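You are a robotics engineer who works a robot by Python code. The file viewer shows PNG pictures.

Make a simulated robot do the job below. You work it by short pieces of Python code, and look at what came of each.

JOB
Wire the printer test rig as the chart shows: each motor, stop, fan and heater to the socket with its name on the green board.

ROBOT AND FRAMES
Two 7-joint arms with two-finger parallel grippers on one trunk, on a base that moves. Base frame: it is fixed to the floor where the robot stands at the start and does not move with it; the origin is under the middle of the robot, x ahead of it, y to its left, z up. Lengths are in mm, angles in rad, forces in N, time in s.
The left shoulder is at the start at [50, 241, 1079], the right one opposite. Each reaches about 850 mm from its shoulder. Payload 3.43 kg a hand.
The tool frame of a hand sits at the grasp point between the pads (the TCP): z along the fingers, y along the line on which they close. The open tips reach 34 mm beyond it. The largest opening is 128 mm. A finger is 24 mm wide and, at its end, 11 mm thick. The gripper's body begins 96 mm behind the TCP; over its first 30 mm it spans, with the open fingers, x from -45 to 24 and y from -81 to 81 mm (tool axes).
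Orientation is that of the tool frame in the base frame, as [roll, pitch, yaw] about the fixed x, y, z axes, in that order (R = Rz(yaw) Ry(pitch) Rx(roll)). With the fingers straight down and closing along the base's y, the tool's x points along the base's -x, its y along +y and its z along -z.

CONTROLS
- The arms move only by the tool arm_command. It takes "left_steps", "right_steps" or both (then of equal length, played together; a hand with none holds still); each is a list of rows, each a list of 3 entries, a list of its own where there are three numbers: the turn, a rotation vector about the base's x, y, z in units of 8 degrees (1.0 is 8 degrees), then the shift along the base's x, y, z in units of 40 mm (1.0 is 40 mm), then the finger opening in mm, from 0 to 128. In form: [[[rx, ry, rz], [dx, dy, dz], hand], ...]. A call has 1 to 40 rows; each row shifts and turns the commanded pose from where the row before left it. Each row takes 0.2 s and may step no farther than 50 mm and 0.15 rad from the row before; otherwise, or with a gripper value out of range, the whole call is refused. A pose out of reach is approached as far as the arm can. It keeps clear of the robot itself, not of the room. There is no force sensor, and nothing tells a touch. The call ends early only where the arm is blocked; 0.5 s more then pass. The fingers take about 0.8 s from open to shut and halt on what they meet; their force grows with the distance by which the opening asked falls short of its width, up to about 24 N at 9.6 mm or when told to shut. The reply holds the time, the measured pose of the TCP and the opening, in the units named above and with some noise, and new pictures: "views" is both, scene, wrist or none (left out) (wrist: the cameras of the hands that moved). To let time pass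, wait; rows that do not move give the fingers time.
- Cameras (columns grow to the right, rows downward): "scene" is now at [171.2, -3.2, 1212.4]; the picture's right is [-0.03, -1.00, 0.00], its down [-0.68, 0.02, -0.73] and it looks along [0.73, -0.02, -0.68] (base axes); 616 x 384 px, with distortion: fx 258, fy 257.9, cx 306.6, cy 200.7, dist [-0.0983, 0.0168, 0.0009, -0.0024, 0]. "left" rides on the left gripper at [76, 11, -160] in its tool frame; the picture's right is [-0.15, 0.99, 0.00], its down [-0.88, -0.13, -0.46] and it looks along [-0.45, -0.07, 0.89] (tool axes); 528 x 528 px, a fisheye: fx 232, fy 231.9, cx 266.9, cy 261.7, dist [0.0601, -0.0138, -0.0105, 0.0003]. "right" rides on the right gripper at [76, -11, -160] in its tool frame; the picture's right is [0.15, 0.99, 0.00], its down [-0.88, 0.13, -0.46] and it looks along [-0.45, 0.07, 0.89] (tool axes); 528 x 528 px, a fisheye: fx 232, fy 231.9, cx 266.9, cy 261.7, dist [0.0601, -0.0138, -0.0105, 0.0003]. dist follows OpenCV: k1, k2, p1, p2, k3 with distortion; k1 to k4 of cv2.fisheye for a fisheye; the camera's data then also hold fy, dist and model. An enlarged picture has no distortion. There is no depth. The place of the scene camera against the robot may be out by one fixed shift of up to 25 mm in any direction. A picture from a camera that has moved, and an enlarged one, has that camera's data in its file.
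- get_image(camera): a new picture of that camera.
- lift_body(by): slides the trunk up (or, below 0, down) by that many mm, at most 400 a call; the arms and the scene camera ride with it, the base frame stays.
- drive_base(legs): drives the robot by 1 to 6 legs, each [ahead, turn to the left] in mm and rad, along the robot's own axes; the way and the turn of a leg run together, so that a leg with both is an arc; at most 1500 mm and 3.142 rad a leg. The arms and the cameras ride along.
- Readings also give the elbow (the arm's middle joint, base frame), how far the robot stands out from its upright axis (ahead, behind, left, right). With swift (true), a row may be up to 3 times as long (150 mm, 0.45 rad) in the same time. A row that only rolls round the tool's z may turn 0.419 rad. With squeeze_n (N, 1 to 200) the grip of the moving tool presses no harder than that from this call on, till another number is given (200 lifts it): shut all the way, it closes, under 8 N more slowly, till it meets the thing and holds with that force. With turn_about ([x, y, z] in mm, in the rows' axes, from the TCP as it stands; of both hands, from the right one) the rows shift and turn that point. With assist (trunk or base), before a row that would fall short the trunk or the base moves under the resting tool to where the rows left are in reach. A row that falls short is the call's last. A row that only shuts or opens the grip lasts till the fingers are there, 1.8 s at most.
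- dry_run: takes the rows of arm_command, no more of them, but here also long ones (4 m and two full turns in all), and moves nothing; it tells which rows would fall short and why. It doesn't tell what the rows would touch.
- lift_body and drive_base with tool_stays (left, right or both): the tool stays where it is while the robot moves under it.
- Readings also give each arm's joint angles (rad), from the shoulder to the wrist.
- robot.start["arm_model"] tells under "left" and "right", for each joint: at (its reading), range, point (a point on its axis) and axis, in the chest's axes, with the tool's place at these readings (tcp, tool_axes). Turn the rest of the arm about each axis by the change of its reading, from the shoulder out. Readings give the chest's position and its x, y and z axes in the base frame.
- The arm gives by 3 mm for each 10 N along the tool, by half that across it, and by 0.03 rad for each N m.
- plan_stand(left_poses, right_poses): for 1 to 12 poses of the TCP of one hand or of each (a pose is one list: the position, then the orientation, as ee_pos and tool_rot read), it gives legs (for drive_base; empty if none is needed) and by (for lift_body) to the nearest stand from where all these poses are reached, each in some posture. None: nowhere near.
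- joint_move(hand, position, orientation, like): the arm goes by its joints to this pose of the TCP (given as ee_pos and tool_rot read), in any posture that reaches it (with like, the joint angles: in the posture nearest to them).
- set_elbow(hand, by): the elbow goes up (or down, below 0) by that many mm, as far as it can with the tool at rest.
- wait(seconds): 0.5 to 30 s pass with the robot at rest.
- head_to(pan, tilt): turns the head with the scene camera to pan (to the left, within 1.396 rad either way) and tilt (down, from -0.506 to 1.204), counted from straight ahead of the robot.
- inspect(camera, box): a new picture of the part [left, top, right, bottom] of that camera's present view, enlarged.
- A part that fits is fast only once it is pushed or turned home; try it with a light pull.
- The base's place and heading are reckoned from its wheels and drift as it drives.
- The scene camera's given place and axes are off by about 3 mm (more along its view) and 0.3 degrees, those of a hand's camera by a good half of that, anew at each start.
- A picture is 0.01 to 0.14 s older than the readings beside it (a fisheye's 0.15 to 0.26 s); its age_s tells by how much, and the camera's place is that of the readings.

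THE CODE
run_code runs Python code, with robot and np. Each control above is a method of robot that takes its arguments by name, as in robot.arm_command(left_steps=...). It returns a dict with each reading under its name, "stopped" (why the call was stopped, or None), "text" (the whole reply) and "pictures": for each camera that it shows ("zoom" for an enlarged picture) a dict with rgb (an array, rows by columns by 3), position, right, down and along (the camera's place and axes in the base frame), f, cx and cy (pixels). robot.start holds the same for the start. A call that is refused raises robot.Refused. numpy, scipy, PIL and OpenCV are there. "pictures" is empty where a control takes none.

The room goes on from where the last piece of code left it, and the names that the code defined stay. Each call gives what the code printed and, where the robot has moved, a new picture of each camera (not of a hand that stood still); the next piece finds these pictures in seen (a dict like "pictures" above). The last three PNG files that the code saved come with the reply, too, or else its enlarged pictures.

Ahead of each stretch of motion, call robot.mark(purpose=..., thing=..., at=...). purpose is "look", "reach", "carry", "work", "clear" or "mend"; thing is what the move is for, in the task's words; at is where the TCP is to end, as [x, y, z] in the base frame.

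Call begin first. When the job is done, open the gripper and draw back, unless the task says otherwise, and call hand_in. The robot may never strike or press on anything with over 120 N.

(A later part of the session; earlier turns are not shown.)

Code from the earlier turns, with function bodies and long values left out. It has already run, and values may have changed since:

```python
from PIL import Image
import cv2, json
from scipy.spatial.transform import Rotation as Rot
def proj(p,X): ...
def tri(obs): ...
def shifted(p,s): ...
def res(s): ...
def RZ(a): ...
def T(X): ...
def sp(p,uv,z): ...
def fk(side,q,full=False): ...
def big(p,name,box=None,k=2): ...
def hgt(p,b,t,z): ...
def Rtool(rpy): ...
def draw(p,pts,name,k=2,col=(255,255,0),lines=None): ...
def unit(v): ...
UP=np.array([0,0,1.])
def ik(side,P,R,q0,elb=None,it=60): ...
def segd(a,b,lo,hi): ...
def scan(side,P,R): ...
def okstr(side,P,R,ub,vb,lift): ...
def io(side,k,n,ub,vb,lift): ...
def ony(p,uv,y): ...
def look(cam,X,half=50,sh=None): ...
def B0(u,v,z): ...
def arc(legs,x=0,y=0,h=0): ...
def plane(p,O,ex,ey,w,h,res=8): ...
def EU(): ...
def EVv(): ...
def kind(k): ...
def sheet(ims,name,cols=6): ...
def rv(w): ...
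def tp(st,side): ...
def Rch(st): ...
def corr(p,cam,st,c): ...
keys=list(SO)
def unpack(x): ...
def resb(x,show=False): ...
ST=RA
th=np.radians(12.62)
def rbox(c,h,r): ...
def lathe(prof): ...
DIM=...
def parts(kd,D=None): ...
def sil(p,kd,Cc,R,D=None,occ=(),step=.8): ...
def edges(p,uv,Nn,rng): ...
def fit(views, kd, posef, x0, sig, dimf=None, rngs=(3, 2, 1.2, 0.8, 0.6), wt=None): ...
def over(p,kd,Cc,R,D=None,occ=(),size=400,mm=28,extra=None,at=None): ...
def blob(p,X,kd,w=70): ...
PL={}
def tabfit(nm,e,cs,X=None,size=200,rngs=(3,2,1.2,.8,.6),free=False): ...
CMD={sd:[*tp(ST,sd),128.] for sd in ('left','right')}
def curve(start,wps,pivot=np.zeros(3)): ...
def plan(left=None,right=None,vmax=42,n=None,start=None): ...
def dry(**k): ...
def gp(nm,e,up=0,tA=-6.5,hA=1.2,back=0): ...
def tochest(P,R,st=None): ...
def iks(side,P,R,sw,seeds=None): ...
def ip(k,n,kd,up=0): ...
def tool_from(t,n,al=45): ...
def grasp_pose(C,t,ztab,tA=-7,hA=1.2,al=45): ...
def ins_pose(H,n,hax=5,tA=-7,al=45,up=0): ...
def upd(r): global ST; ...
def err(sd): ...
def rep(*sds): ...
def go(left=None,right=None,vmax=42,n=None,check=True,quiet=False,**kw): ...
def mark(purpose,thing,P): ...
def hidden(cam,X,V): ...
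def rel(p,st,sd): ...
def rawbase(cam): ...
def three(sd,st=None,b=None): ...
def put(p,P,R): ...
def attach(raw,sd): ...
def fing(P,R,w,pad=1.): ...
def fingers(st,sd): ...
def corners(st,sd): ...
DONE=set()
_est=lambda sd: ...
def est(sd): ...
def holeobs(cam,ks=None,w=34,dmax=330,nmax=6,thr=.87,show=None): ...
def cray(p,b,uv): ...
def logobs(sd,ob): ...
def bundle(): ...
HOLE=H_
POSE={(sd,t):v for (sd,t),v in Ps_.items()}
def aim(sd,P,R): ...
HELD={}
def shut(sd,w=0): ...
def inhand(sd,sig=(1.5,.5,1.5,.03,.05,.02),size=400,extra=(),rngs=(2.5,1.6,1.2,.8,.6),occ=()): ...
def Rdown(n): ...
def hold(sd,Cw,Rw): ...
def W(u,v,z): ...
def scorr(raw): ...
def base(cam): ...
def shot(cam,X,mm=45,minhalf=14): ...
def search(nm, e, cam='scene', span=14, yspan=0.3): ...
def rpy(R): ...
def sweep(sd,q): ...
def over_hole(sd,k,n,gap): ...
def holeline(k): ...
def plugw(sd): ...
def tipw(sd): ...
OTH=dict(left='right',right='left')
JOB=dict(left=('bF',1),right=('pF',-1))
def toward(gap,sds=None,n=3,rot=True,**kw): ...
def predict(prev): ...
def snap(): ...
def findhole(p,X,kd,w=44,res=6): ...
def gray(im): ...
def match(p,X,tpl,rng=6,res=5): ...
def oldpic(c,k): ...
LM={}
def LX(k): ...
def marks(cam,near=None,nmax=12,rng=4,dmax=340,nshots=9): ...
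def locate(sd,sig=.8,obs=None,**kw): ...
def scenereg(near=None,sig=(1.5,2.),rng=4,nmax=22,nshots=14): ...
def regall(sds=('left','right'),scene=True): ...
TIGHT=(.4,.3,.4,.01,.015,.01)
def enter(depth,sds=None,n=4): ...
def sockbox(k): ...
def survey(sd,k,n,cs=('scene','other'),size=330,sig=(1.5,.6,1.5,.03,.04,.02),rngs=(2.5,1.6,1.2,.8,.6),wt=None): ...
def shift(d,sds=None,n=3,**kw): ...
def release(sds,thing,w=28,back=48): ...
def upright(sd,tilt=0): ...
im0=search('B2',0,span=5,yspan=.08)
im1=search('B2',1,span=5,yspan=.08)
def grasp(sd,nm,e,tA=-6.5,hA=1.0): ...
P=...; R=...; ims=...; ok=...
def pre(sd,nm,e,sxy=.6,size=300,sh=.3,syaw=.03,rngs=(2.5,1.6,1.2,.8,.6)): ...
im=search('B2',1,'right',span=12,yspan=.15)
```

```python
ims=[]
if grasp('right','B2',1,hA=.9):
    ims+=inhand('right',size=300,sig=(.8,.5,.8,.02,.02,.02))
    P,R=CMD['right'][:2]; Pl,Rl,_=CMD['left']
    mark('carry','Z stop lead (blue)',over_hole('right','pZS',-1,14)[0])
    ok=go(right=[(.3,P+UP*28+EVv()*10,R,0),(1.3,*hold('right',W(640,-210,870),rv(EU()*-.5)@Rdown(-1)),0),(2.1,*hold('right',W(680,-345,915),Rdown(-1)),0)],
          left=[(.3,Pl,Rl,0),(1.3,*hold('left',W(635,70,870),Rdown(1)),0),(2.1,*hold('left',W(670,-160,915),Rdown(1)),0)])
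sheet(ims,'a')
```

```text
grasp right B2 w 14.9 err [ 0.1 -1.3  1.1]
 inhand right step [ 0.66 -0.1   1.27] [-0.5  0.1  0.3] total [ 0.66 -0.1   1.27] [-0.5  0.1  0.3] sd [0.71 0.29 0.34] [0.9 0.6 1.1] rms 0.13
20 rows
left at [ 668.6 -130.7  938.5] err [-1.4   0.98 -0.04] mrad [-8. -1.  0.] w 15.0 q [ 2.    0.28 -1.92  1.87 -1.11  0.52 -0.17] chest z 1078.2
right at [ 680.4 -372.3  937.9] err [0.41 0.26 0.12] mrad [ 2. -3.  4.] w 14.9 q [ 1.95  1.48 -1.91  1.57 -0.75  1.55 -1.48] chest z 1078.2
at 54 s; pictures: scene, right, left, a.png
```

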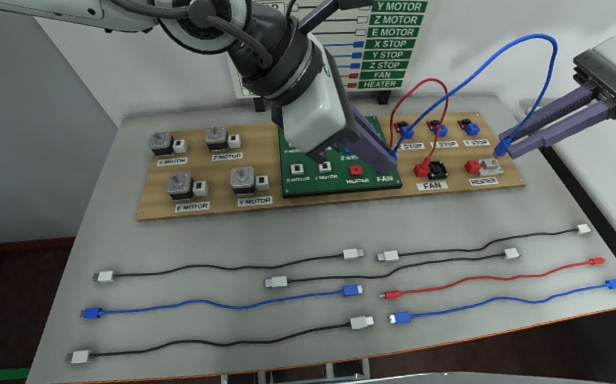

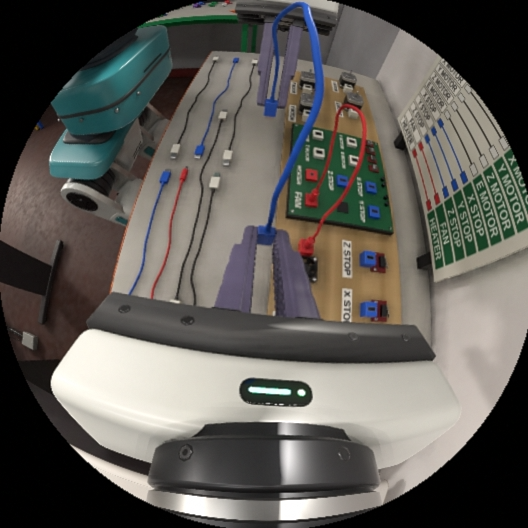

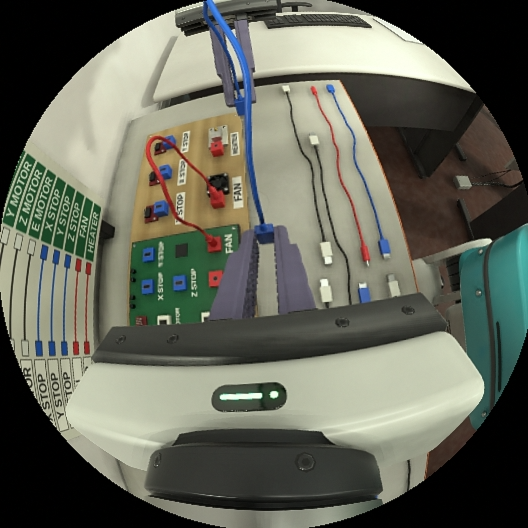

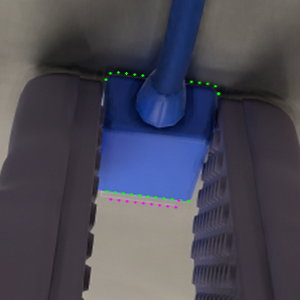

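```python
def cablepts(col,cs=('scene','left','right'),box=((690,990),(-520,260),(790,1120)),step=5):
    G=np.stack(np.meshgrid(*[np.arange(a,b,step) for a,b in box],indexing='ij'),-1).reshape(-1,3).astype(float); X=G@RZ(th).T; ok=np.ones(len(X),bool)
    for c in cs:
        p=base(c); f=p['rgb'].astype(float); r_,g_,b_=f[...,0],f[...,1],f[...,2]
        m={'R':(r_>1.7*g_+12)&(r_>1.5*b_),'B':(b_>1.7*r_+15)&(b_>1.25*g_)}[col]; m=cv2.dilate(m.astype(np.uint8),np.ones((2,2),np.uint8))
        i=np.flatnonzero(ok); fr=(X[i]-p['position'])@p['along']>20; ok[i[~fr]]=False; i=i[fr]; uv=np.round(proj(p,X[i])).astype(int); H,W_=m.shape
        ins=(uv[:,0]>=0)&(uv[:,0]<W_)&(uv[:,1]>=0)&(uv[:,1]<H); ok[i[~ins]]=False; ok[i[ins]]=m[uv[ins,1],uv[ins,0]]>0
    return G[ok]
regall(scene=False)
G=cablepts('R',box=((700,900),(-380,-160),(815,1010)),step=3)
for z in range(820,1010,20):
    s_=G[(G[:,2]>=z)&(G[:,2]<z+20)]
    if len(s_): a=s_[s_[:,1]>s_[:,1].max()-12].mean(0);b=s_[s_[:,1]<s_[:,1].min()+12].mean(0); print(z,a.round(),b.round())
def survey0(sd,cs=('scene','other'),size=300,sig=(1.5,.5,1.5,.02,.05,.02),rngs=(2.5,1.6,1.2,.8,.6)):
    h=HELD[sd]; P,R=est(sd); Cw,Rw=plugw(sd); oc=fingers(ST,'left')+fingers(ST,'right')
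    vs=[(shot({'other':OTH[sd],'own':sd}.get(c,c),Cw+Rw[:,0]*5,30),oc) for c in ('own',)+tuple(cs)]
    pf=lambda x,p:(P+R@(h['C']+h['R']@x[:3])+(0 if p['cam']==sd else x[6:9]),R@h['R']@rv(x[3:6]))
    x,s_,rms=fit(vs,h['kd'],pf,np.zeros(9),list(sig)+[.3,.3,.3],rngs=rngs)
    ims=[over(p,h['kd'],*pf(x,p),occ=oc,size=size,mm=24) for p,_ in vs]
    h['C']=h['C']+h['R']@x[:3];h['R']=h['R']@rv(x[3:6])
    print(' ',sd,'in hand',(h['R0'].T@(h['C']-h['C0'])).round(1),np.degrees(Rot.from_matrix(h['R0'].T@h['R']).as_rotvec()).round(1),'sd',s_[:3].round(2),'rms',round(rms,2))
    return ims
scenereg()
sheet(survey0('left')+survey0('right'),'a',cols=3)
```

```text
locate left 0 d [0. 0. 0.] [0. 0. 0.] sd 0.8 res None vs cmd [-1.18  0.3  -0.53]
 locate right 0 d [0. 0. 0.] [0. 0. 0.] sd 0.8 res None vs cmd [ 0.81 -0.1  -1.6 ]
820 [ 753. -294.  830.] [ 753. -294.  830.]
840 [ 758. -207.  852.] [ 753. -290.  849.]
860 [ 758. -203.  869.] [ 838. -344.  860.]
880 [ 897. -163.  899.] [ 759. -285.  893.]
900 [ 893. -162.  903.] [ 760. -282.  908.]
920 [ 751. -187.  930.] [ 761. -278.  928.]
940 [ 748. -191.  950.] [ 767. -267.  955.]
960 [ 747. -202.  968.] [ 762. -256.  965.]
980 [ 751. -219.  981.] [ 748. -229.  983.]
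 scenereg 22 d [ 0.1  0.3 -0.1] [-0.3  0.1 -0.2] res 0.17
  left in hand [-1.3  0.   0.7] [0.2 0.8 0.1] sd [0.29 0.15 0.14] rms 0.08
  right in hand [ 1.  -0.6  1.4] [-0.2  0.3 -0.6] sd [0.29 0.22 0.15] rms 0.15
at 54 s; pictures: a.png
```

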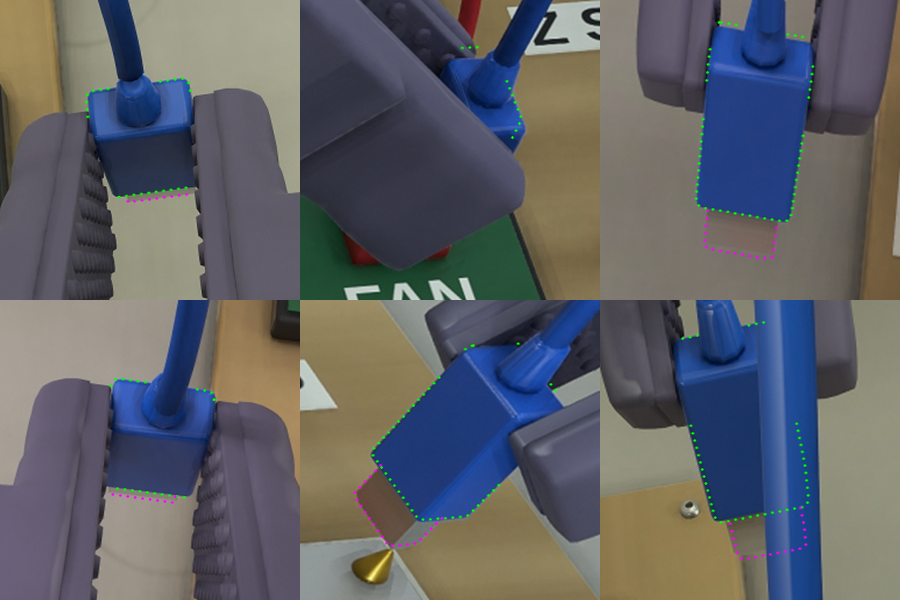

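```python
marks.__defaults__=(None,12,4,460,9)
JOB=dict(left=('bZS',1),right=('pZS',-1))
def check(sig=None,sds=None,size=300,cs=('scene','other'),reg=('left','right')):
    regall(reg); ims=[]
    for sd in sds or JOB: ims+=survey(sd,*JOB[sd],sig=sig or MID,size=size,cs=cs)
    sheet(ims,'a',cols=3)
MID=(.7,.4,.6,.012,.025,.012)
Lh=over_hole('left','bZS',1,6); Rh=over_hole('right','pZS',-1,6)
ok=go(left=[(1,*hold('left',W(797,-150,905),Rdown(1)),0),(1.6,Lh[0]+UP*16,Lh[1],0),(2,*Lh,0)],right=[(1,*hold('right',W(815,-330,905),Rdown(-1)),0),(1.6,Rh[0]+UP*16,Rh[1],0),(2,*Rh,0)],vmax=36)
if ok: check()
```

```text
12 rows
left at [ 818.  -125.3  831.2] err [ 0.02  0.07 -0.06] mrad [ 1. -4. -0.] w 15.0 q [ 1.54  0.18 -1.79  1.22 -0.98  0.72 -0.81] chest z 1078.3
right at [ 864.7 -326.6  831. ] err [ 1.45 -0.45 -0.42] mrad [-4. -3.  3.] w 14.9 q [ 1.54  0.75 -1.91  0.65 -0.52  1.49 -1.84] chest z 1078.3
 locate left 12 d [ 0.3 -0.4 -0.9] [ 0.  0. -1.] sd 0.15 res 0.09 vs cmd [-0.1  -1.07 -0.54]
 locate right 12 d [-0.6 -0.9 -1.3] [-3.  2. -2.] sd 0.24 res 0.72 vs cmd [ 0.97 -2.21 -1.53]
 scenereg 22 d [-0.3 -0.3 -0.2] [ 0.2 -0.3  0.4] res 0.2
  left bZS tip-hole [-0.05 -1.82  3.13] tilt deg [ 1.3 -0.3 -0.5] | in hand [ 0.7  0.1 -0.3] [ 0.6 -0.5  0.1] sd [0.26 0.12 0.13] rms 0.15
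  right pZS tip-hole [ 1.03 -1.76  2.95] tilt deg [-1.4 -0.2  0.4] | in hand [ 2.3 -0.6  0.8] [-0.5 -0.7 -0.4] sd [0.26 0.18 0.14] rms 0.13
at 57 s; pictures: scene, right, left, a.png
```

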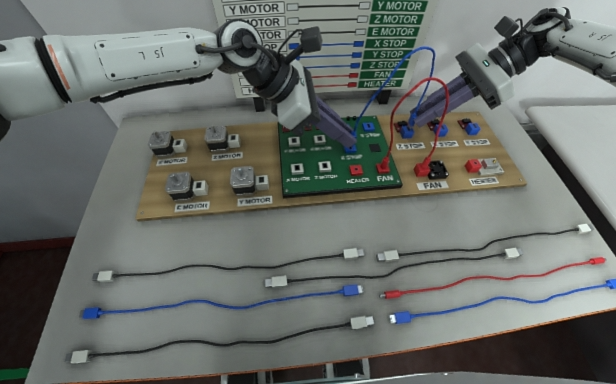

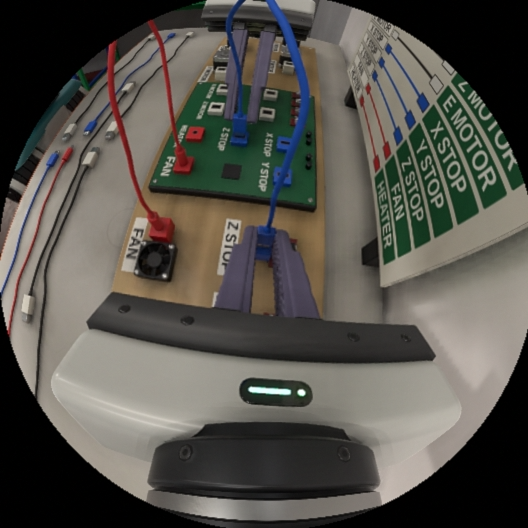

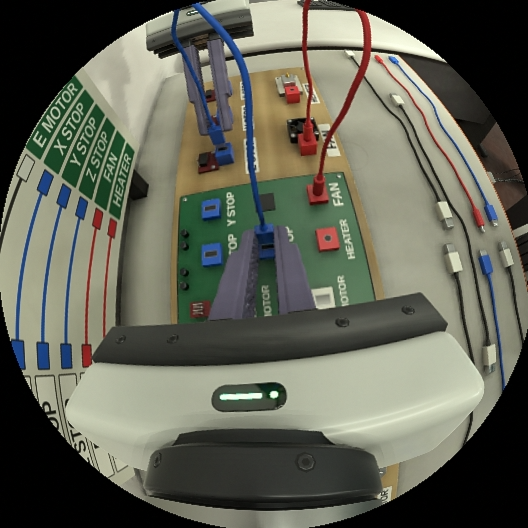

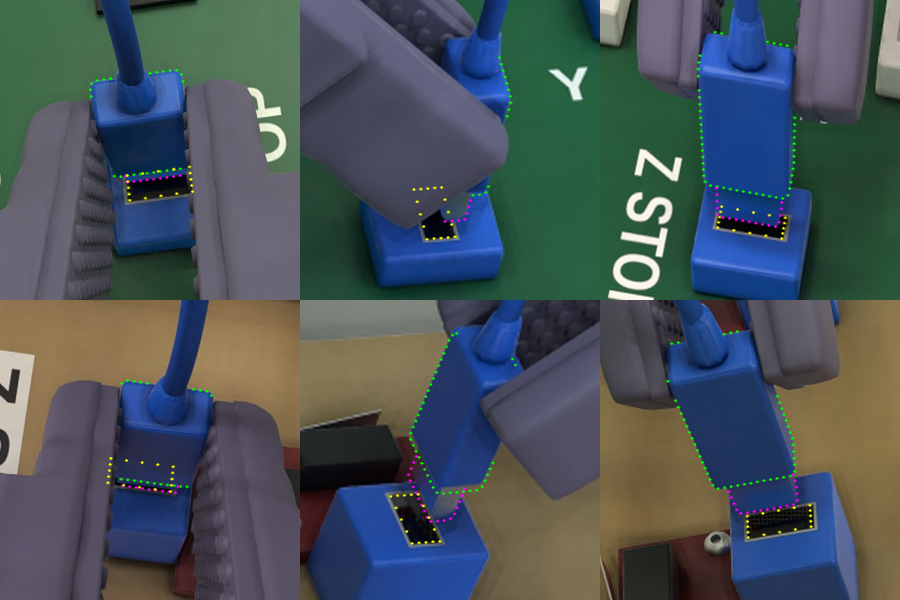

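```python
def again(sds=None,sig=None,**k):
    ims=[]
    for sd in sds or JOB: ims+=survey(sd,*JOB[sd],sig=sig or MID,size=300,rngs=(1.2,.8,.6),**k)
    sheet(ims,'a',cols=3)
def enter(depth,sds=None,n=6):
    wp={}
    for sd in sds or JOB:
        k,nn=JOB[sd]; gap=tipw(sd)[2]-HOLE[k][2]; g1=min(gap,2.2)
        P,R=aim(sd,*over_hole(sd,k,nn,0)); wp[sd]=[(2,P+UP*g1,R,0),(3,P+UP*(g1-.7),R,0),(6,P-UP*depth,R,0)]
    return go(**wp,n=n,quiet=True)
again()
mark('work','Z stop lead, plugs into the Z STOP sockets',over_hole('left','bZS',1,-9)[0])
enter(3.5); check()
```

```text
left bZS tip-hole [-0.04 -1.77  3.35] tilt deg [ 1.5 -0.2 -0.7] | in hand [ 0.6  0.1 -0.3] [ 0.8 -0.6  0.1] sd [0.25 0.12 0.13] rms 0.09
  right pZS tip-hole [ 1.09 -1.7   3.23] tilt deg [-1.4 -0.4  0.6] | in hand [ 2.2 -0.5  0.9] [-0.7 -0.8 -0.2] sd [0.26 0.18 0.14] rms 0.1
 locate left 12 d [-0.3 -0.1  0.2] [ 0. -0.  0.] sd 0.15 res 0.13 vs cmd [ 0.02 -0.67  1.22]
 locate right 13 d [ 0.8 -0.7  0.2] [-4.  2. -2.] sd 0.22 res 1.07 vs cmd [ 0.73 -2.37  0.24]
 scenereg 23 d [-0.3 -0.2 -0.1] [ 0.  -0.5  0.7] res 0.22
  left bZS tip-hole [-0.1   1.53 -2.04] tilt deg [1.9 0.5 0. ] | in hand [ 1.1  0.1 -0. ] [ 0.9 -2.9  0.3] sd [0.25 0.13 0.14] rms 0.1
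  right pZS tip-hole [ 0.08  0.06 -2.27] tilt deg [ 0.8 -0.2  0. ] | in hand [ 2.7 -0.5  0.6] [-0.7 -0.3 -0.3] sd [0.25 0.19 0.14] rms 0.1
at 59 s; pictures: scene, right, left, a.png
```

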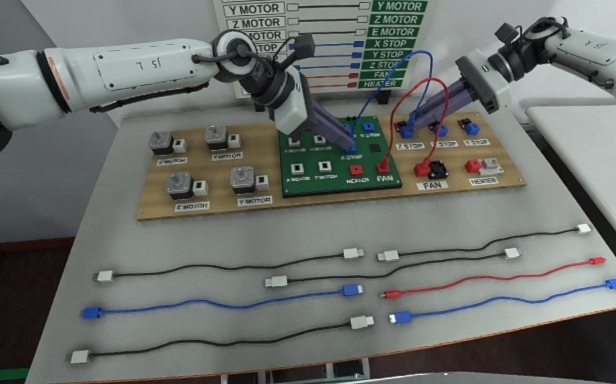

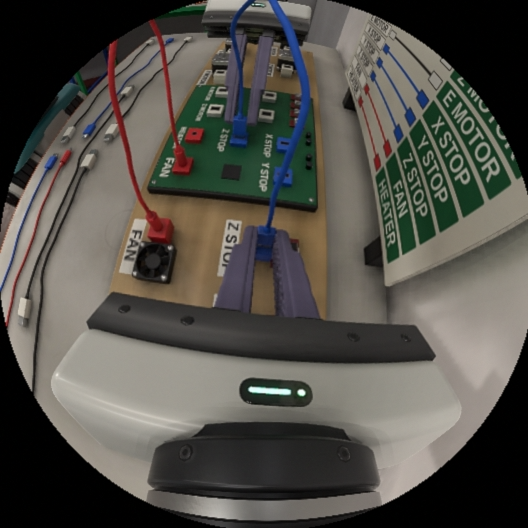

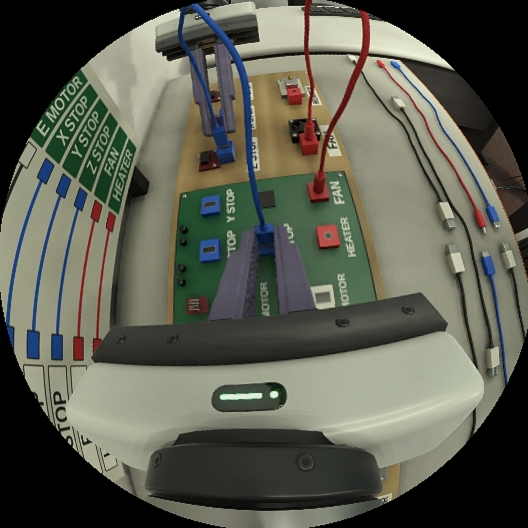

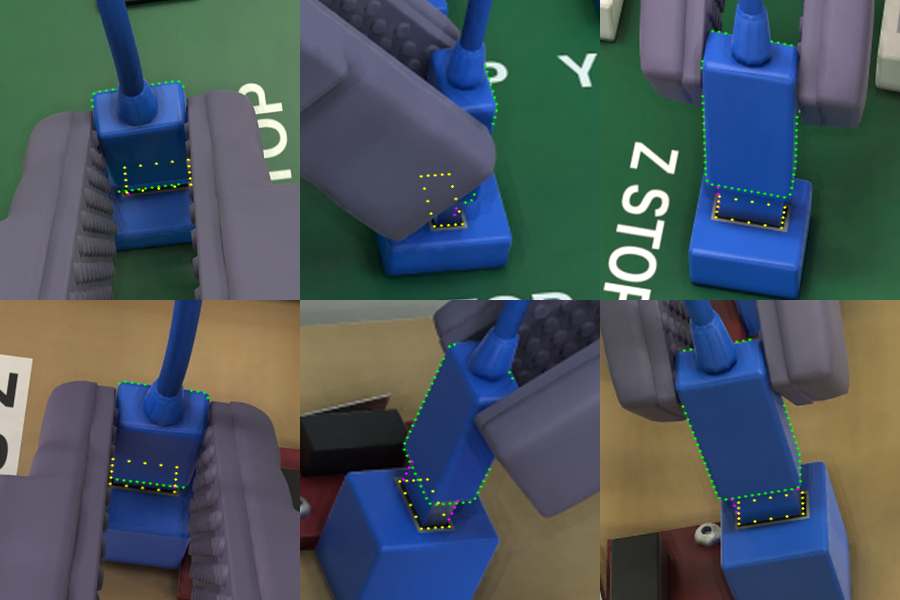

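```python
def raw3(sd,k,cs=('own','scene','other'),size=520,mm=20,dz=10):
    ims=[]
    for c in cs:
        X=HOLE[k]+UP*dz; p=shot({'other':OTH[sd],'own':sd}.get(c,c),X,mm*1.2,minhalf=10); sc=p['f']/((X-p['position'])@p['along']); c_=proj(p,X); k_=size/(2*mm*sc)
        im=cv2.warpAffine(p['rgb'],np.array([[k_,0,size/2-k_*c_[0]],[0,k_,size/2-k_*c_[1]]]),(size,size),flags=cv2.INTER_CUBIC)
        ims.append((255*(im/255.)**.75).astype(np.uint8))
    return ims
sheet(raw3('left','bZS'),'a')
```

```text
at 59 s; pictures: a.png
```

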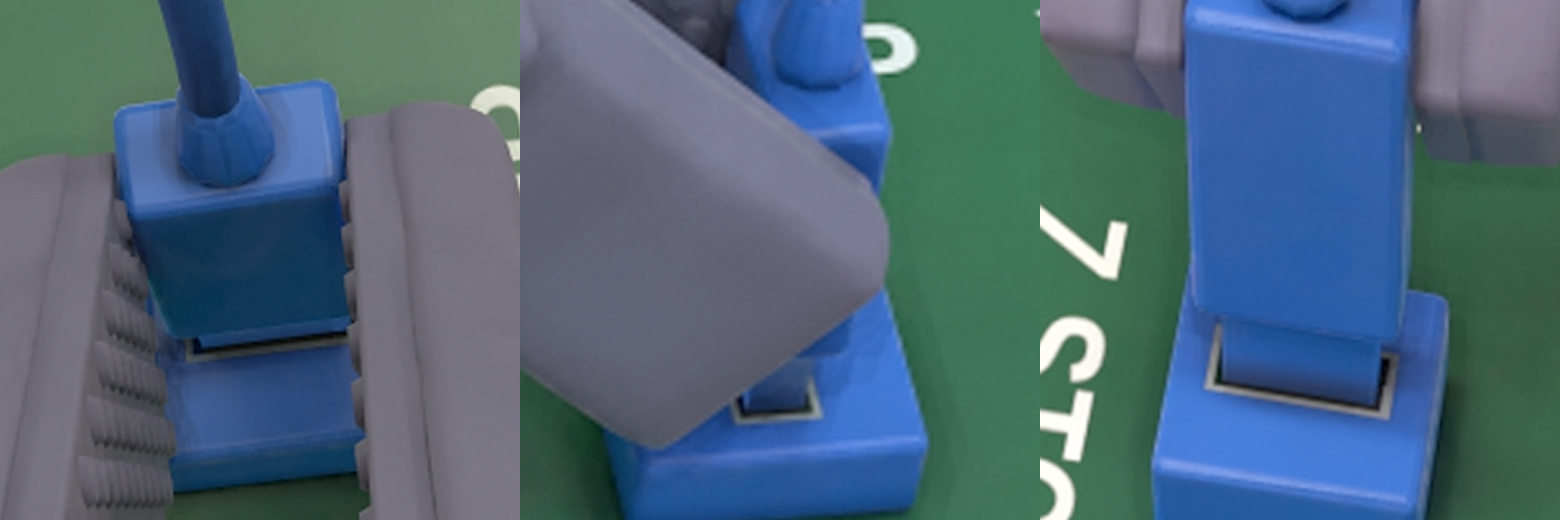

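```python
h=HELD['left'];h['C']=h['C0']+h['R0']@[.6,.1,-.3];h['R']=h['R0']@rv(np.radians([.8,-.6,.1]))
def depth(sds=None,scene=False):
    for sd in sds or JOB:
        locate(sd,near=est(sd)[0]); k,n=JOB[sd]; print('  ',sd,k,'tip-hole',T(tipw(sd)-HOLE[k]).round(2),'w',ST[sd+'_gripper_width'])
def slip(sds=None):
    # place in the hand, from the plug's rear face only
    for sd in sds or JOB:
        k,n=JOB[sd]; h=HELD[sd]; P,R=est(sd); Cw,Rw=plugw(sd); blk=np.array([HOLE[k]+a*14*EU()+b*14*EVv()+c*UP for a in(-1,1) for b in(-1,1) for c in(9,-18)])
        oc=fingers(ST,'left')+fingers(ST,'right')+[blk]; vs=[(shot(c,Cw,30),oc) for c in (sd,'scene',OTH[sd])]
        pf=lambda x,p:(Cw+Rw@x[:3],Rw); x,s_,rms=fit(vs,h['kd'],pf,np.zeros(3),[2,.3,.3],rngs=(2,1.2,.8,.6)); print('  ',sd,'rear-face fit',x.round(2),'sd',s_.round(2),'depth',round(HOLE[k][2]-(Cw+Rw@x)[2]+12+DIM[h['kd']]['tl'],2))
shift(dict(left=-UP*13,right=-UP*11.5),n=6,quiet=True)
depth(); scenereg(); slip()
sheet(raw3('left','bZS',size=330)+raw3('right','pZS',size=330),'a',cols=3)
```

```text
locate left 13 d [ 0.1 -0.2 -0.2] [1. 0. 1.] sd 0.14 res 0.11 vs cmd [-0.06 -0.35  6.72]
   left bZS tip-hole [ 0.05  0.36 -8.64] w 15.0
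 locate right 13 d [ 0.7 -1.1 -0. ] [-3.  1. -1.] sd 0.2 res 0.99 vs cmd [ 0.57 -2.52  4.59]
   right pZS tip-hole [ 0.03 -0.01 -9.21] w 14.9
 scenereg 23 d [-0.2  0.4 -0.2] [-0.8 -0.4 -0.3] res 0.11
   left rear-face fit [ 0.49 -0.06 -0.15] sd [0.11 0.09 0.07] depth 9.13
   right rear-face fit [-0.    0.2   0.03] sd [0.11 0.1  0.09] depth 9.21
at 60 s; pictures: scene, right, left, a.png
```

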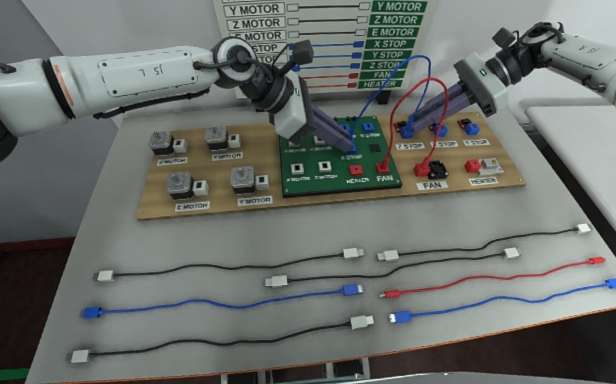

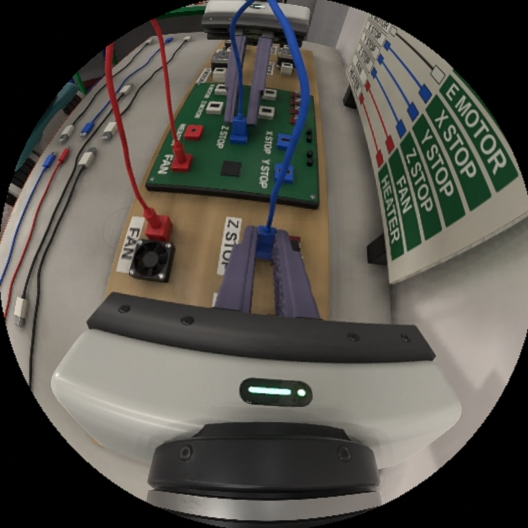

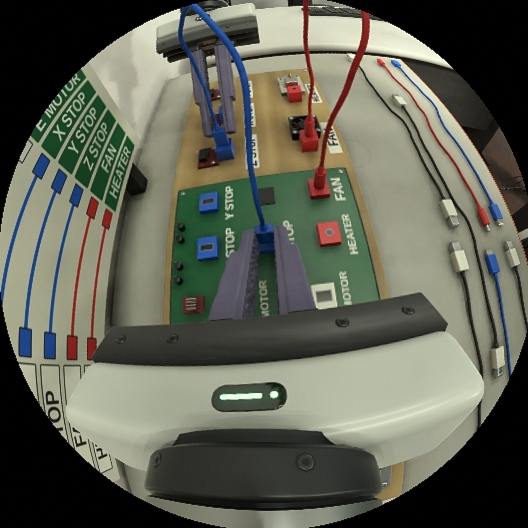

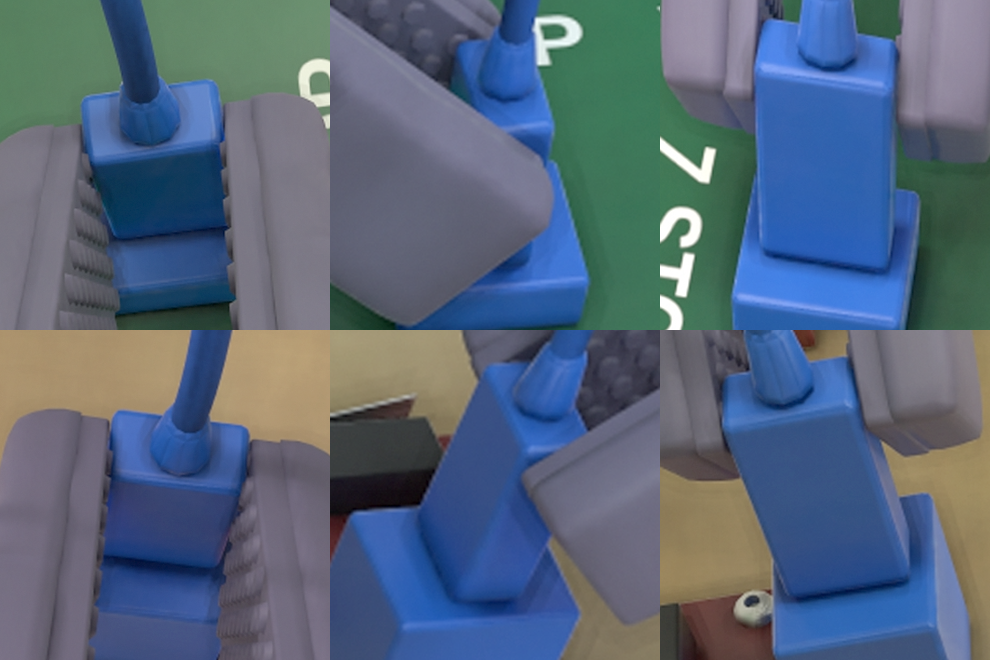

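```python
shift(dict(left=UP*9.1,right=UP*7.9),n=3,quiet=True)
depth(); Image.new('RGB',(8,8)).save('a.png')
```

```text
locate left 13 d [ 0.4  0.  -0.2] [-2. -0. -1.] sd 0.15 res 0.11 vs cmd [ 0.14 -0.65 -1.95]
   left bZS tip-hole [ 0.05  0.45 -8.48] w 15.0
 locate right 13 d [ 0.1 -1.6  0.1] [1. 1. 1.] sd 0.21 res 0.46 vs cmd [ 0.75 -2.35 -3.09]
   right pZS tip-hole [ 0.06 -0.08 -9.15] w 14.9
at 61 s; pictures: scene, a.png
```

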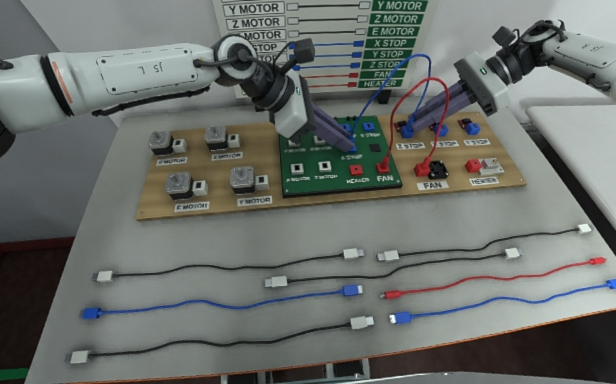

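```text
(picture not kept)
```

```python
scenereg(); im0=search('W2',0,span=5,yspan=.08); im1=search('W2',1,span=5,yspan=.08)
release(['left','right'],'Z stop lead',back=58)
P,R=gp('W2',1,up=26,back=4)
mark('reach','E motor lead (black), right plug',gp('W2',1)[0])
ok=go(right=[(.9,W(690,-385,885),upright('right',-38),28),(1.6,W(615,-230,875),upright('right',5),26),(2.3,P+UP*28-EVv()*8,R,26),(2.7,P,R,26)],
      left=[(1,W(700,110,900),upright('left',-25),28),(2.1,W(600,330,875),upright('left',0),26)])
if ok:
    locate('right'); sheet([im0,im1,pre('right','W2',1,sh=.5)],'a')
```

```text
scenereg 23 d [-0.1  0.5 -0.2] [-0.6 -0.4 -0.5] res 0.18
W2 0 ['scene'] [597.34 306.86 755.3 ] yaw 89.7 zt 749.35 rms 0.08
W2 1 ['scene'] [ 597.34 -113.21  755.3 ] yaw -90.0 zt 749.35 rms 0.12
22 rows
left at [601.5 330.3 874.4] err [ 1.49  0.26 -0.6 ] mrad [ 0.  6. -2.] w 26.2 q [ 2.28  1.43 -2.18  2.35 -1.44  1.58 -0.67] chest z 1077.1
right at [597.8 -88.6 807.1] err [ 0.45 -1.5  -1.98] mrad [ 0.  0. -3.] w 26.0 q [ 1.8  -0.16 -2.09  1.76 -1.25  1.76  0.19] chest z 1077.1
 locate right 0 d [0. 0. 0.] [0. 0. 0.] sd 0.8 res None vs cmd [ 0.71 -1.59 -2.05]
 pre W2 1 plug d [0.69 0.44] yaw d 0.4 hand d [-0.48 -0.31  0.53] rms 0.12
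at 68 s; pictures: scene, right, left, a.png
```

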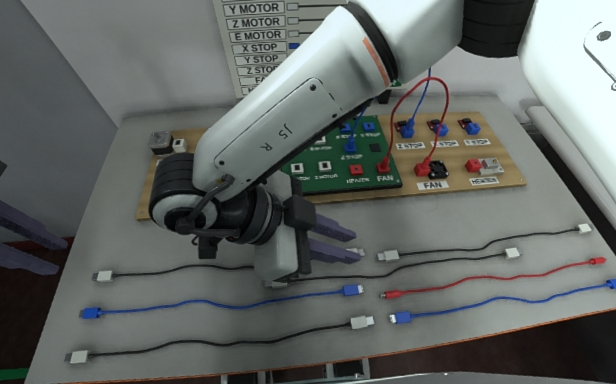

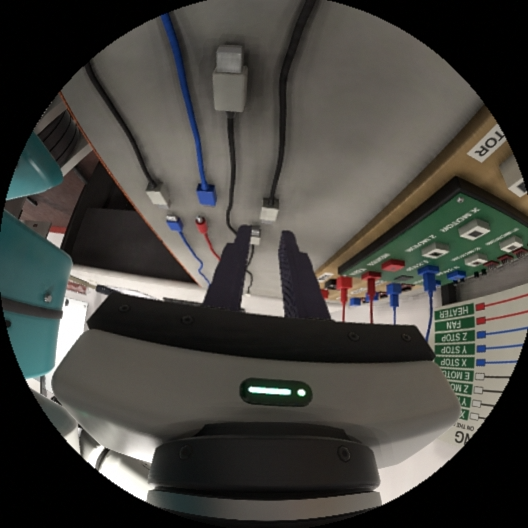

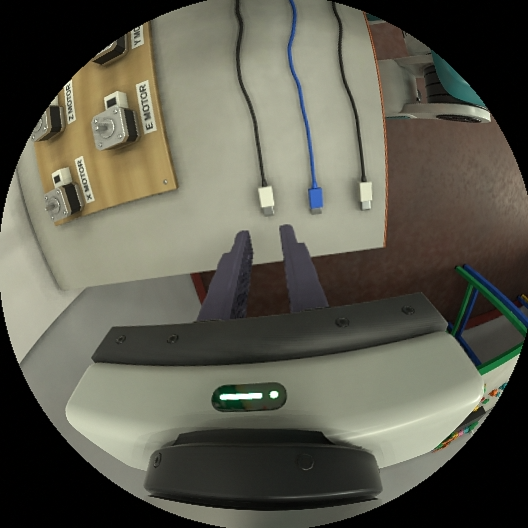

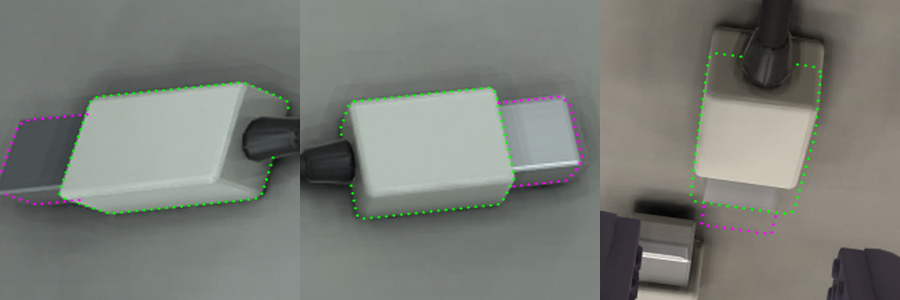

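```python
GRAZE=.2
def marks(cam,near=None,nmax=12,rng=4,dmax=460,nshots=9):
    b=base(cam); out=[]; near=b['position'] if near is None else near; H,W_=b['rgb'].shape[:2]; n=0
    for k in sorted(keys,key=lambda k:np.linalg.norm(HOLE[k]-near)):
        X=(HOLE[k]+LM[k,0][0]+LM[k,1][0])/3; d=X-b['position']; L=np.linalg.norm(d); sn=-d[2]/L
        if cam!='scene' and (L>dmax or d@b['along']/L<.35 or sn<GRAZE): continue
        uv=proj(b,X)
        if not(10<uv[0]<W_-10 and 10<uv[1]<(H-15 if cam=='scene' else 325)): continue
        rg=rng if sn>.55 else int(rng*.6/sn+1)
        p=shot(cam,X,36+rng); n+=1
        if k not in DONE:
            C_,sc_,_=findhole(p,HOLE[k],kind(k),w=20+2*rg)
            if sc_>.88: out.append((k,p,proj(p,C_),C_-HOLE[k],sc_))
        for j in(0,1):
            Y,sc_,_=match(p,*LM[k,j],rng=rg)
            if sc_>.92: out.append(((k,j),p,proj(p,Y),Y-LM[k,j][0],sc_))
        if len(out)>=nmax or n>=nshots: break
    return out
PL['W2',1]=(W(597.34,-113.21,755.3),th-np.pi/2)
print((three('right')[0]-CMD['right'][0])@RZ(th))
locate('right',sig=1.2)
sheet([pre('right','W2',1,sh=.6,sxy=.4,size=400)],'a')
```

```text
[[ 0.45 -1.5  -1.98]
 [ 0.86 -1.68 -3.01]
 [ 0.8  -1.59 -1.15]]
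 locate right 1 d [ 0.1 -1.7  3.2] [ 0. -1. -1.] sd 1.16 res 0.01 vs cmd [ 0.85 -3.32  1.18]
 pre W2 1 plug d [0.4  0.13] yaw d 0.2 hand d [-0.91 -0.29  0.83] rms 0.1
at 68 s; pictures: a.png
```

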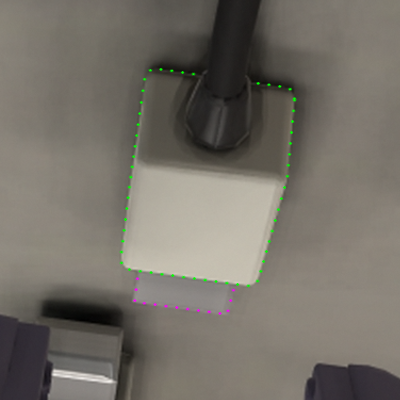

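```python
upd(robot.wait(seconds=.5))
PL['W2',1]=(W(597.34,-113.21,755.3),th-np.pi/2)
print((three('right')[0]-CMD['right'][0])@RZ(th))
locate('right',sig=1.2)
sheet([pre('right','W2',1,sh=.6,sxy=.4,size=400)],'a'); print(T(est('right')[0]-CMD['right'][0]))
```

```text
[[ 0.28 -1.35 -1.68]
 [ 1.43 -1.46 -1.92]
 [ 0.44 -2.05 -1.06]]
 locate right 13 d [-0.3  0.  -0.5] [-4. -0. -3.] sd 0.12 res 0.26 vs cmd [ 0.46 -1.58 -2.02]
 pre W2 1 plug d [0.04 0.12] yaw d -0.2 hand d [-0.09 -0.28  0.13] rms 0.06
[ 0.37 -1.86 -1.9 ]
at 68 s; pictures: scene, a.png
```

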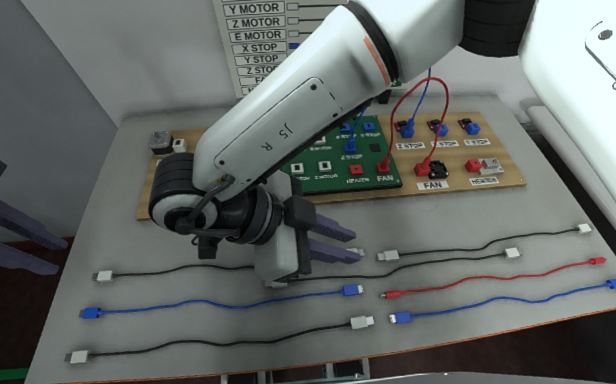

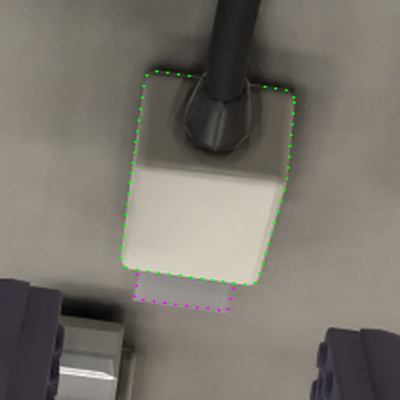

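```python
def go(left=None,right=None,vmax=42,n=None,check=True,quiet=False,rest=2,**kw):
    rows,PS=plan(left,right,vmax,n)
    for sd in rows:
        rows[sd]+=[[[0,0,0],[0,0,0],rows[sd][-1][2]]]*rest; PS[sd]+=[PS[sd][-1]]*rest
    N=len(list(rows.values())[0])
    for i in range(0,N,40):
        ch={sd+'_steps':v[i:i+40] for sd,v in rows.items()}
        if check:
            d=robot.dry_run(**ch)
            if 'every row' not in d['text']: print('NOT RUN',i,N,d['text']); return False
        r=robot.arm_command(**ch,**kw); upd(r)
        for sd in PS: CMD[sd]=list(PS[sd][min(N,i+40)])
        if r['stopped'] or 'short' in r['text']: print(r['text']); return False
    if not quiet: print(N,'rows');rep(*PS)
    return True
def grasp(sd,nm,e,tA=-6.5,hA=1.0):
    P,R=gp(nm,e,tA=tA,hA=hA); Pc,Rc_=aim(sd,P,R); g=CMD[sd][2]
    if not go(**{sd:[(1,Pc+UP*7,Rc_,g),(1.8,Pc,Rc_,g)]},n=4,quiet=True,rest=0): return False
    shut(sd); Cc,yw=PL[nm,e]; w=ST[sd+'_gripper_width']; print(' grasp',sd,nm,'w',w,'err',err(sd)[0].round(1))
    HELD[sd]=dict(kd=nm[0],C=R.T@(Cc-P),R=R.T@RZ(yw)); HELD[sd]['C0']=HELD[sd]['C'].copy();HELD[sd]['R0']=HELD[sd]['R'].copy()
    return abs(w-(DIM[nm[0]]['W']-1))<1.6
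SM=(.8,.5,.8,.02,.02,.02)
ims=[]
if grasp('right','W2',1,hA=1.2):
    ims+=inhand('right',size=300,sig=SM)
    P,R=CMD['right'][:2]; R1=hold('right',W(600,-45,815),Rdown(-1)); Pl,Rl=gp('W2',0,up=26,back=4); Pw,Rw,_=CMD['left']
    mark('reach','E motor lead (black), left plug',gp('W2',0)[0])
    ok=go(right=[(.3,P+UP*28+EVv()*10,R,0),(1.6,*R1,0)],left=[(.8,Pw,Rw,26),(1.7,Pl+UP*35+EVv()*10,Rl,26),(2.1,Pl,Rl,26)])
    if ok:
        locate('left'); ims+=[search('W2',0,'left',span=12,yspan=.15),pre('left','W2',0,sxy=3)]
sheet(ims,'a')
```

```text
grasp right W2 w 14.8 err [ 0.1  0.4 -1.3]
 inhand right step [ 0.16 -0.19  0.07] [ 0.  -0.3  0.1] total [ 0.16 -0.19  0.07] [ 0.  -0.3  0.1] sd [0.69 0.21 0.33] [0.8 0.5 1. ] rms 0.05
24 rows
left at [597.2 280.3 808.7] err [-0.05 -0.5  -0.38] mrad [-1.  2. -1.] w 26.2 q [ 1.87  0.41 -2.27  2.23 -1.56  1.73  0.17] chest z 1077.8
right at [600.7 -73.5 837.5] err [ 0.4  -0.7   0.41] mrad [-1. -3.  5.] w 14.8 q [ 1.52  1.14 -1.82  2.34 -1.37  0.66 -0.6 ] chest z 1077.8
 locate left 2 d [-0.4 -0.1 -0.4] [ 0.  0. -0.] sd 0.36 res 0.02 vs cmd [-0.18 -1.3  -0.64]
W2 0 ['left'] [597.4  309.02 755.3 ] yaw 89.3 zt 749.35 rms 0.08
 pre W2 0 plug d [-0.08  0.06] yaw d 0.1 hand d [ 0.  -0.  -0.1] rms 0.09
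at 75 s; pictures: scene, right, left, a.png
```

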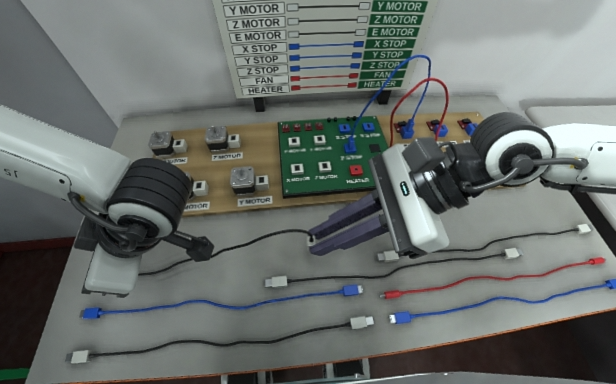

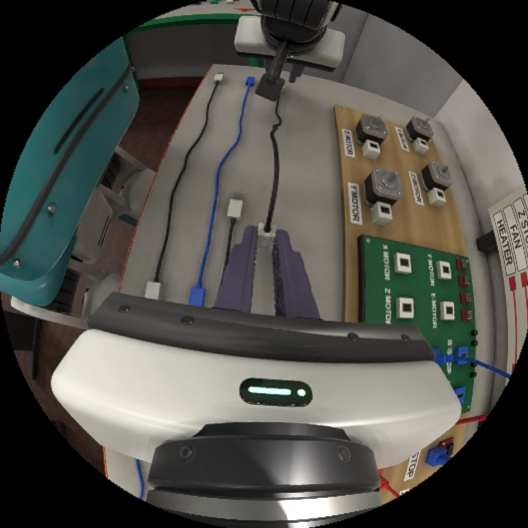

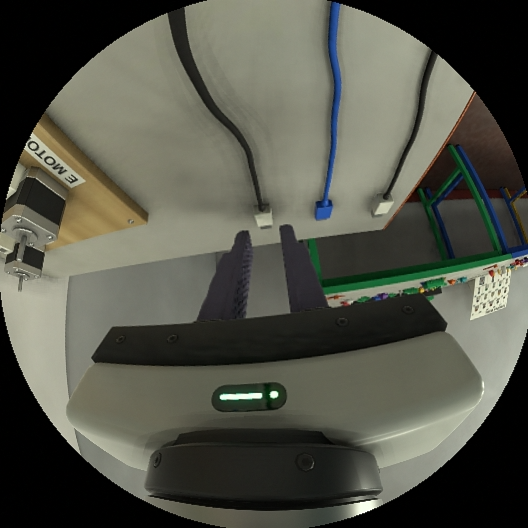

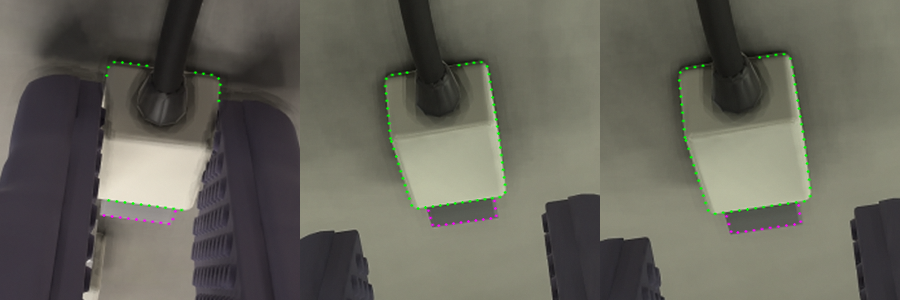

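```python
ims=[]
def atplug(sd,Cw,R): return Cw-R@HELD[sd]['C'],R
def rolled(R,a): return R@rv([0,0,-a])
if grasp('left','W2',0,hA=1.2):
    ims+=inhand('left',size=300,sig=SM)
    JOB=dict(left=('pE',-1),right=('bE',-1))
    P,R=CMD['left'][:2]; Pr,Rr,_=CMD['right']
    mark('carry','E motor lead (black)',over_hole('left','pE',-1,14)[0])
    ok=go(left=[(.3,P+UP*28-EVv()*14,R,0),(1.1,*atplug('left',W(610,240,825),rolled(R,1.0)),0),(1.9,*atplug('left',W(655,190,850),rolled(R,2.1)),0),(2.7,*hold('left',W(715,152,850),Rdown(-1)),0)],
          right=[(.3,Pr,Rr,0),(1.9,*hold('right',W(640,-70,885),Rdown(-1)),0),(2.7,*hold('right',W(700,-93,930),Rdown(-1)),0)])
sheet(ims,'a')
```

```text
grasp left W2 w 15.2 err [-0.3 -0.1  0.9]
 inhand left step [-0.48 -0.15 -0.85] [-0.  -0.2 -0.3] total [-0.48 -0.15 -0.85] [-0.  -0.2 -0.3] sd [0.67 0.13 0.33] [0.8 0.4 0.6] rms 0.07
30 rows
left at [717.7 123.6 871.2] err [ 2.73  0.29 -0.26] mrad [-2.  1.  0.] w 15.2 q [ 2.05 -0.14 -2.29  1.5  -1.14  1.68  2.88] chest z 1080.7
right at [ 701.1 -120.3  952.3] err [0.81 0.53 0.21] mrad [ 1. -3.  5.] w 14.8 q [ 1.68  1.1  -1.58  1.97 -0.93  1.06 -0.85] chest z 1080.7
at 83 s; pictures: scene, right, left, a.png
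```

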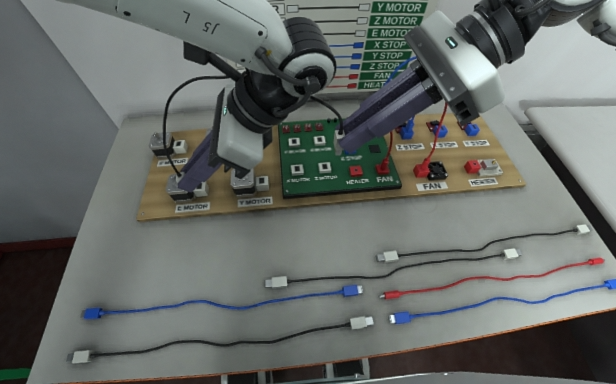

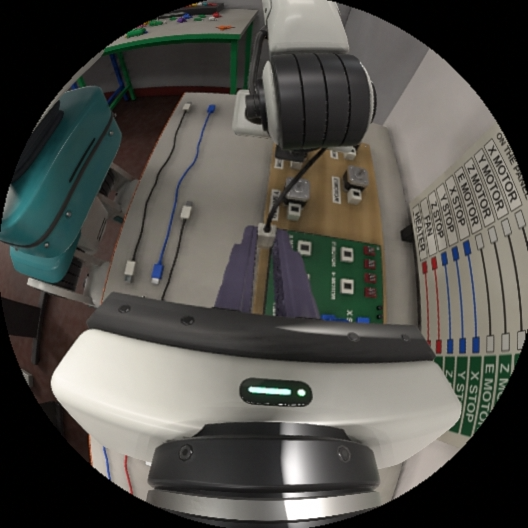

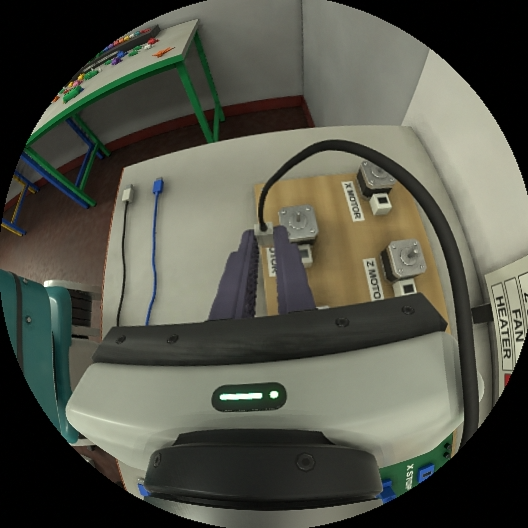

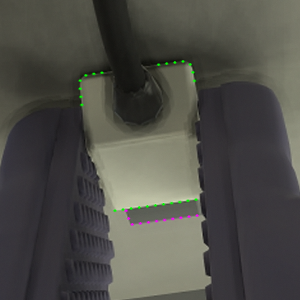

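```python
regall()
sheet(survey0('left',cs=('scene',),size=400,sig=(1,.5,1,.02,.03,.02))+survey0('right',cs=('scene',),size=400,sig=(1,.5,1,.02,.03,.02)),'a',cols=4)
```

```text
locate left 5 d [-0.3 -0.4 -1.2] [-1.  1. -1.] sd 0.41 res 0.08 vs cmd [ 1.37 -0.01 -1.09]
 locate right 8 d [-0.6 -0.9 -0.2] [-2.  2. -0.] sd 0.38 res 0.11 vs cmd [ 0.59 -1.38 -0.91]
 scenereg 22 d [0.1 0.5 0. ] [-0.7  0.1 -0.6] res 0.14
  left in hand [-0.9 -0.  -0.6] [ 0.3 -0.5 -0.6] sd [0.43 0.17 0.23] rms 0.07
  right in hand [ 1.7 -0.  -0.7] [-0.3 -0.5 -0.1] sd [0.33 0.16 0.17] rms 0.11
at 101 s; pictures: a.png
```

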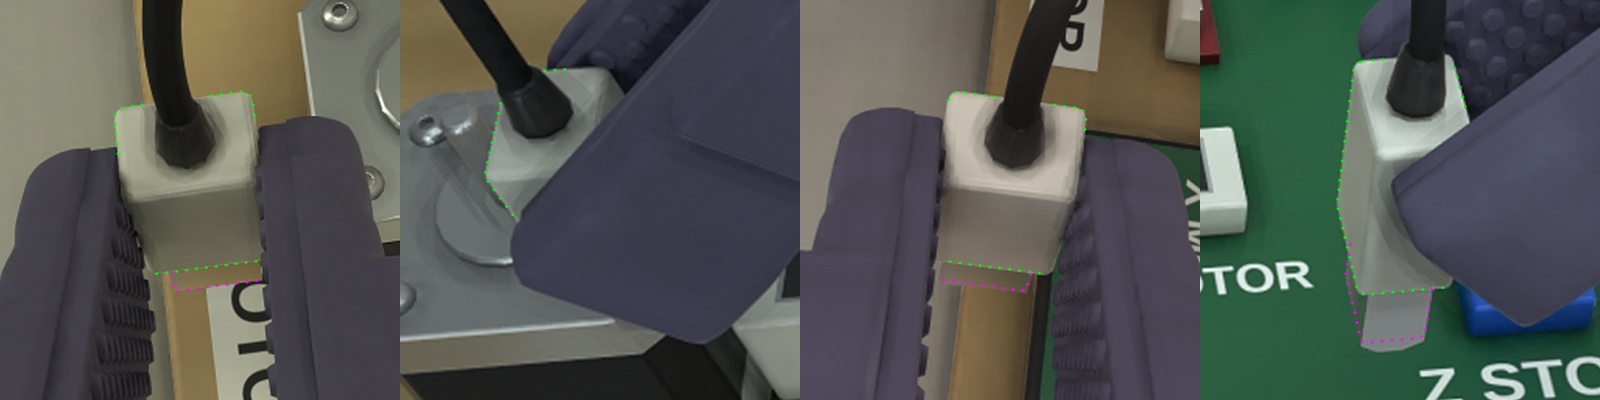

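```python
Lh=over_hole('left','pE',-1,8); Rh=over_hole('right','bE',-1,8)
Lh=aim('left',*Lh); Rh=(Rh[0]+EVv()*1.3+UP*.8-EU()*.5,Rh[1])
ok=go(left=[(1,Lh[0]+UP*28,Lh[1],0),(1.6,Lh[0]+UP*12,Lh[1],0),(2.2,*Lh,0)],right=[(1,*hold('right',W(838,-90,918),Rdown(-1)),0),(1.8,Rh[0]+UP*20,Rh[1],0),(2.2,*Rh,0)],vmax=34)
if ok:
    regall(); sheet(survey('left','pE',-1,cs=('scene',),sig=TIGHT,size=400)+survey('right','bE',-1,cs=('scene',),sig=TIGHT,size=400),'a')
```

```text
15 rows
left at [752.6 123.6 834.4] err [ 0.82 -0.17 -0.82] mrad [-4. -3. -3.] w 15.2 q [ 1.9  -0.16 -2.31  1.32 -1.24  1.7   2.82] chest z 1079.1
right at [ 848.3 -121.3  838.8] err [ 0.74 -0.61 -0.65] mrad [ 5. -5. -1.] w 14.8 q [ 1.44  0.71 -1.6   1.25 -0.86  1.09 -1.28] chest z 1079.1
 locate left 6 d [-0.4 -1.2 -0.1] [ 0.  0. -1.] sd 0.31 res 0.06 vs cmd [-0.31 -1.2  -0.73]
 locate right 13 d [ 0.2 -1.  -0.3] [-2.  1. -1.] sd 0.21 res 0.17 vs cmd [ 0.56 -1.18 -1.55]
 scenereg 22 d [0.2 0.4 0.1] [-0.6  0.4 -0.4] res 0.16
  left pE tip-hole [-1.54 -1.06  8.22] tilt deg [-0.2 -0.3 -0.1] | in hand [-0.8 -0.1 -0.6] [ 0.3 -0.6 -0.6] sd [0.28 0.13 0.15] rms 0.06
  right bE tip-hole [0.22 0.21 7.09] tilt deg [-0.3 -0.3 -0.2] | in hand [ 1.8 -0.1 -0.7] [-0.2 -1.   0. ] sd [0.25 0.13 0.13] rms 0.09
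at 108 s; pictures: scene, right, left, a.png
```

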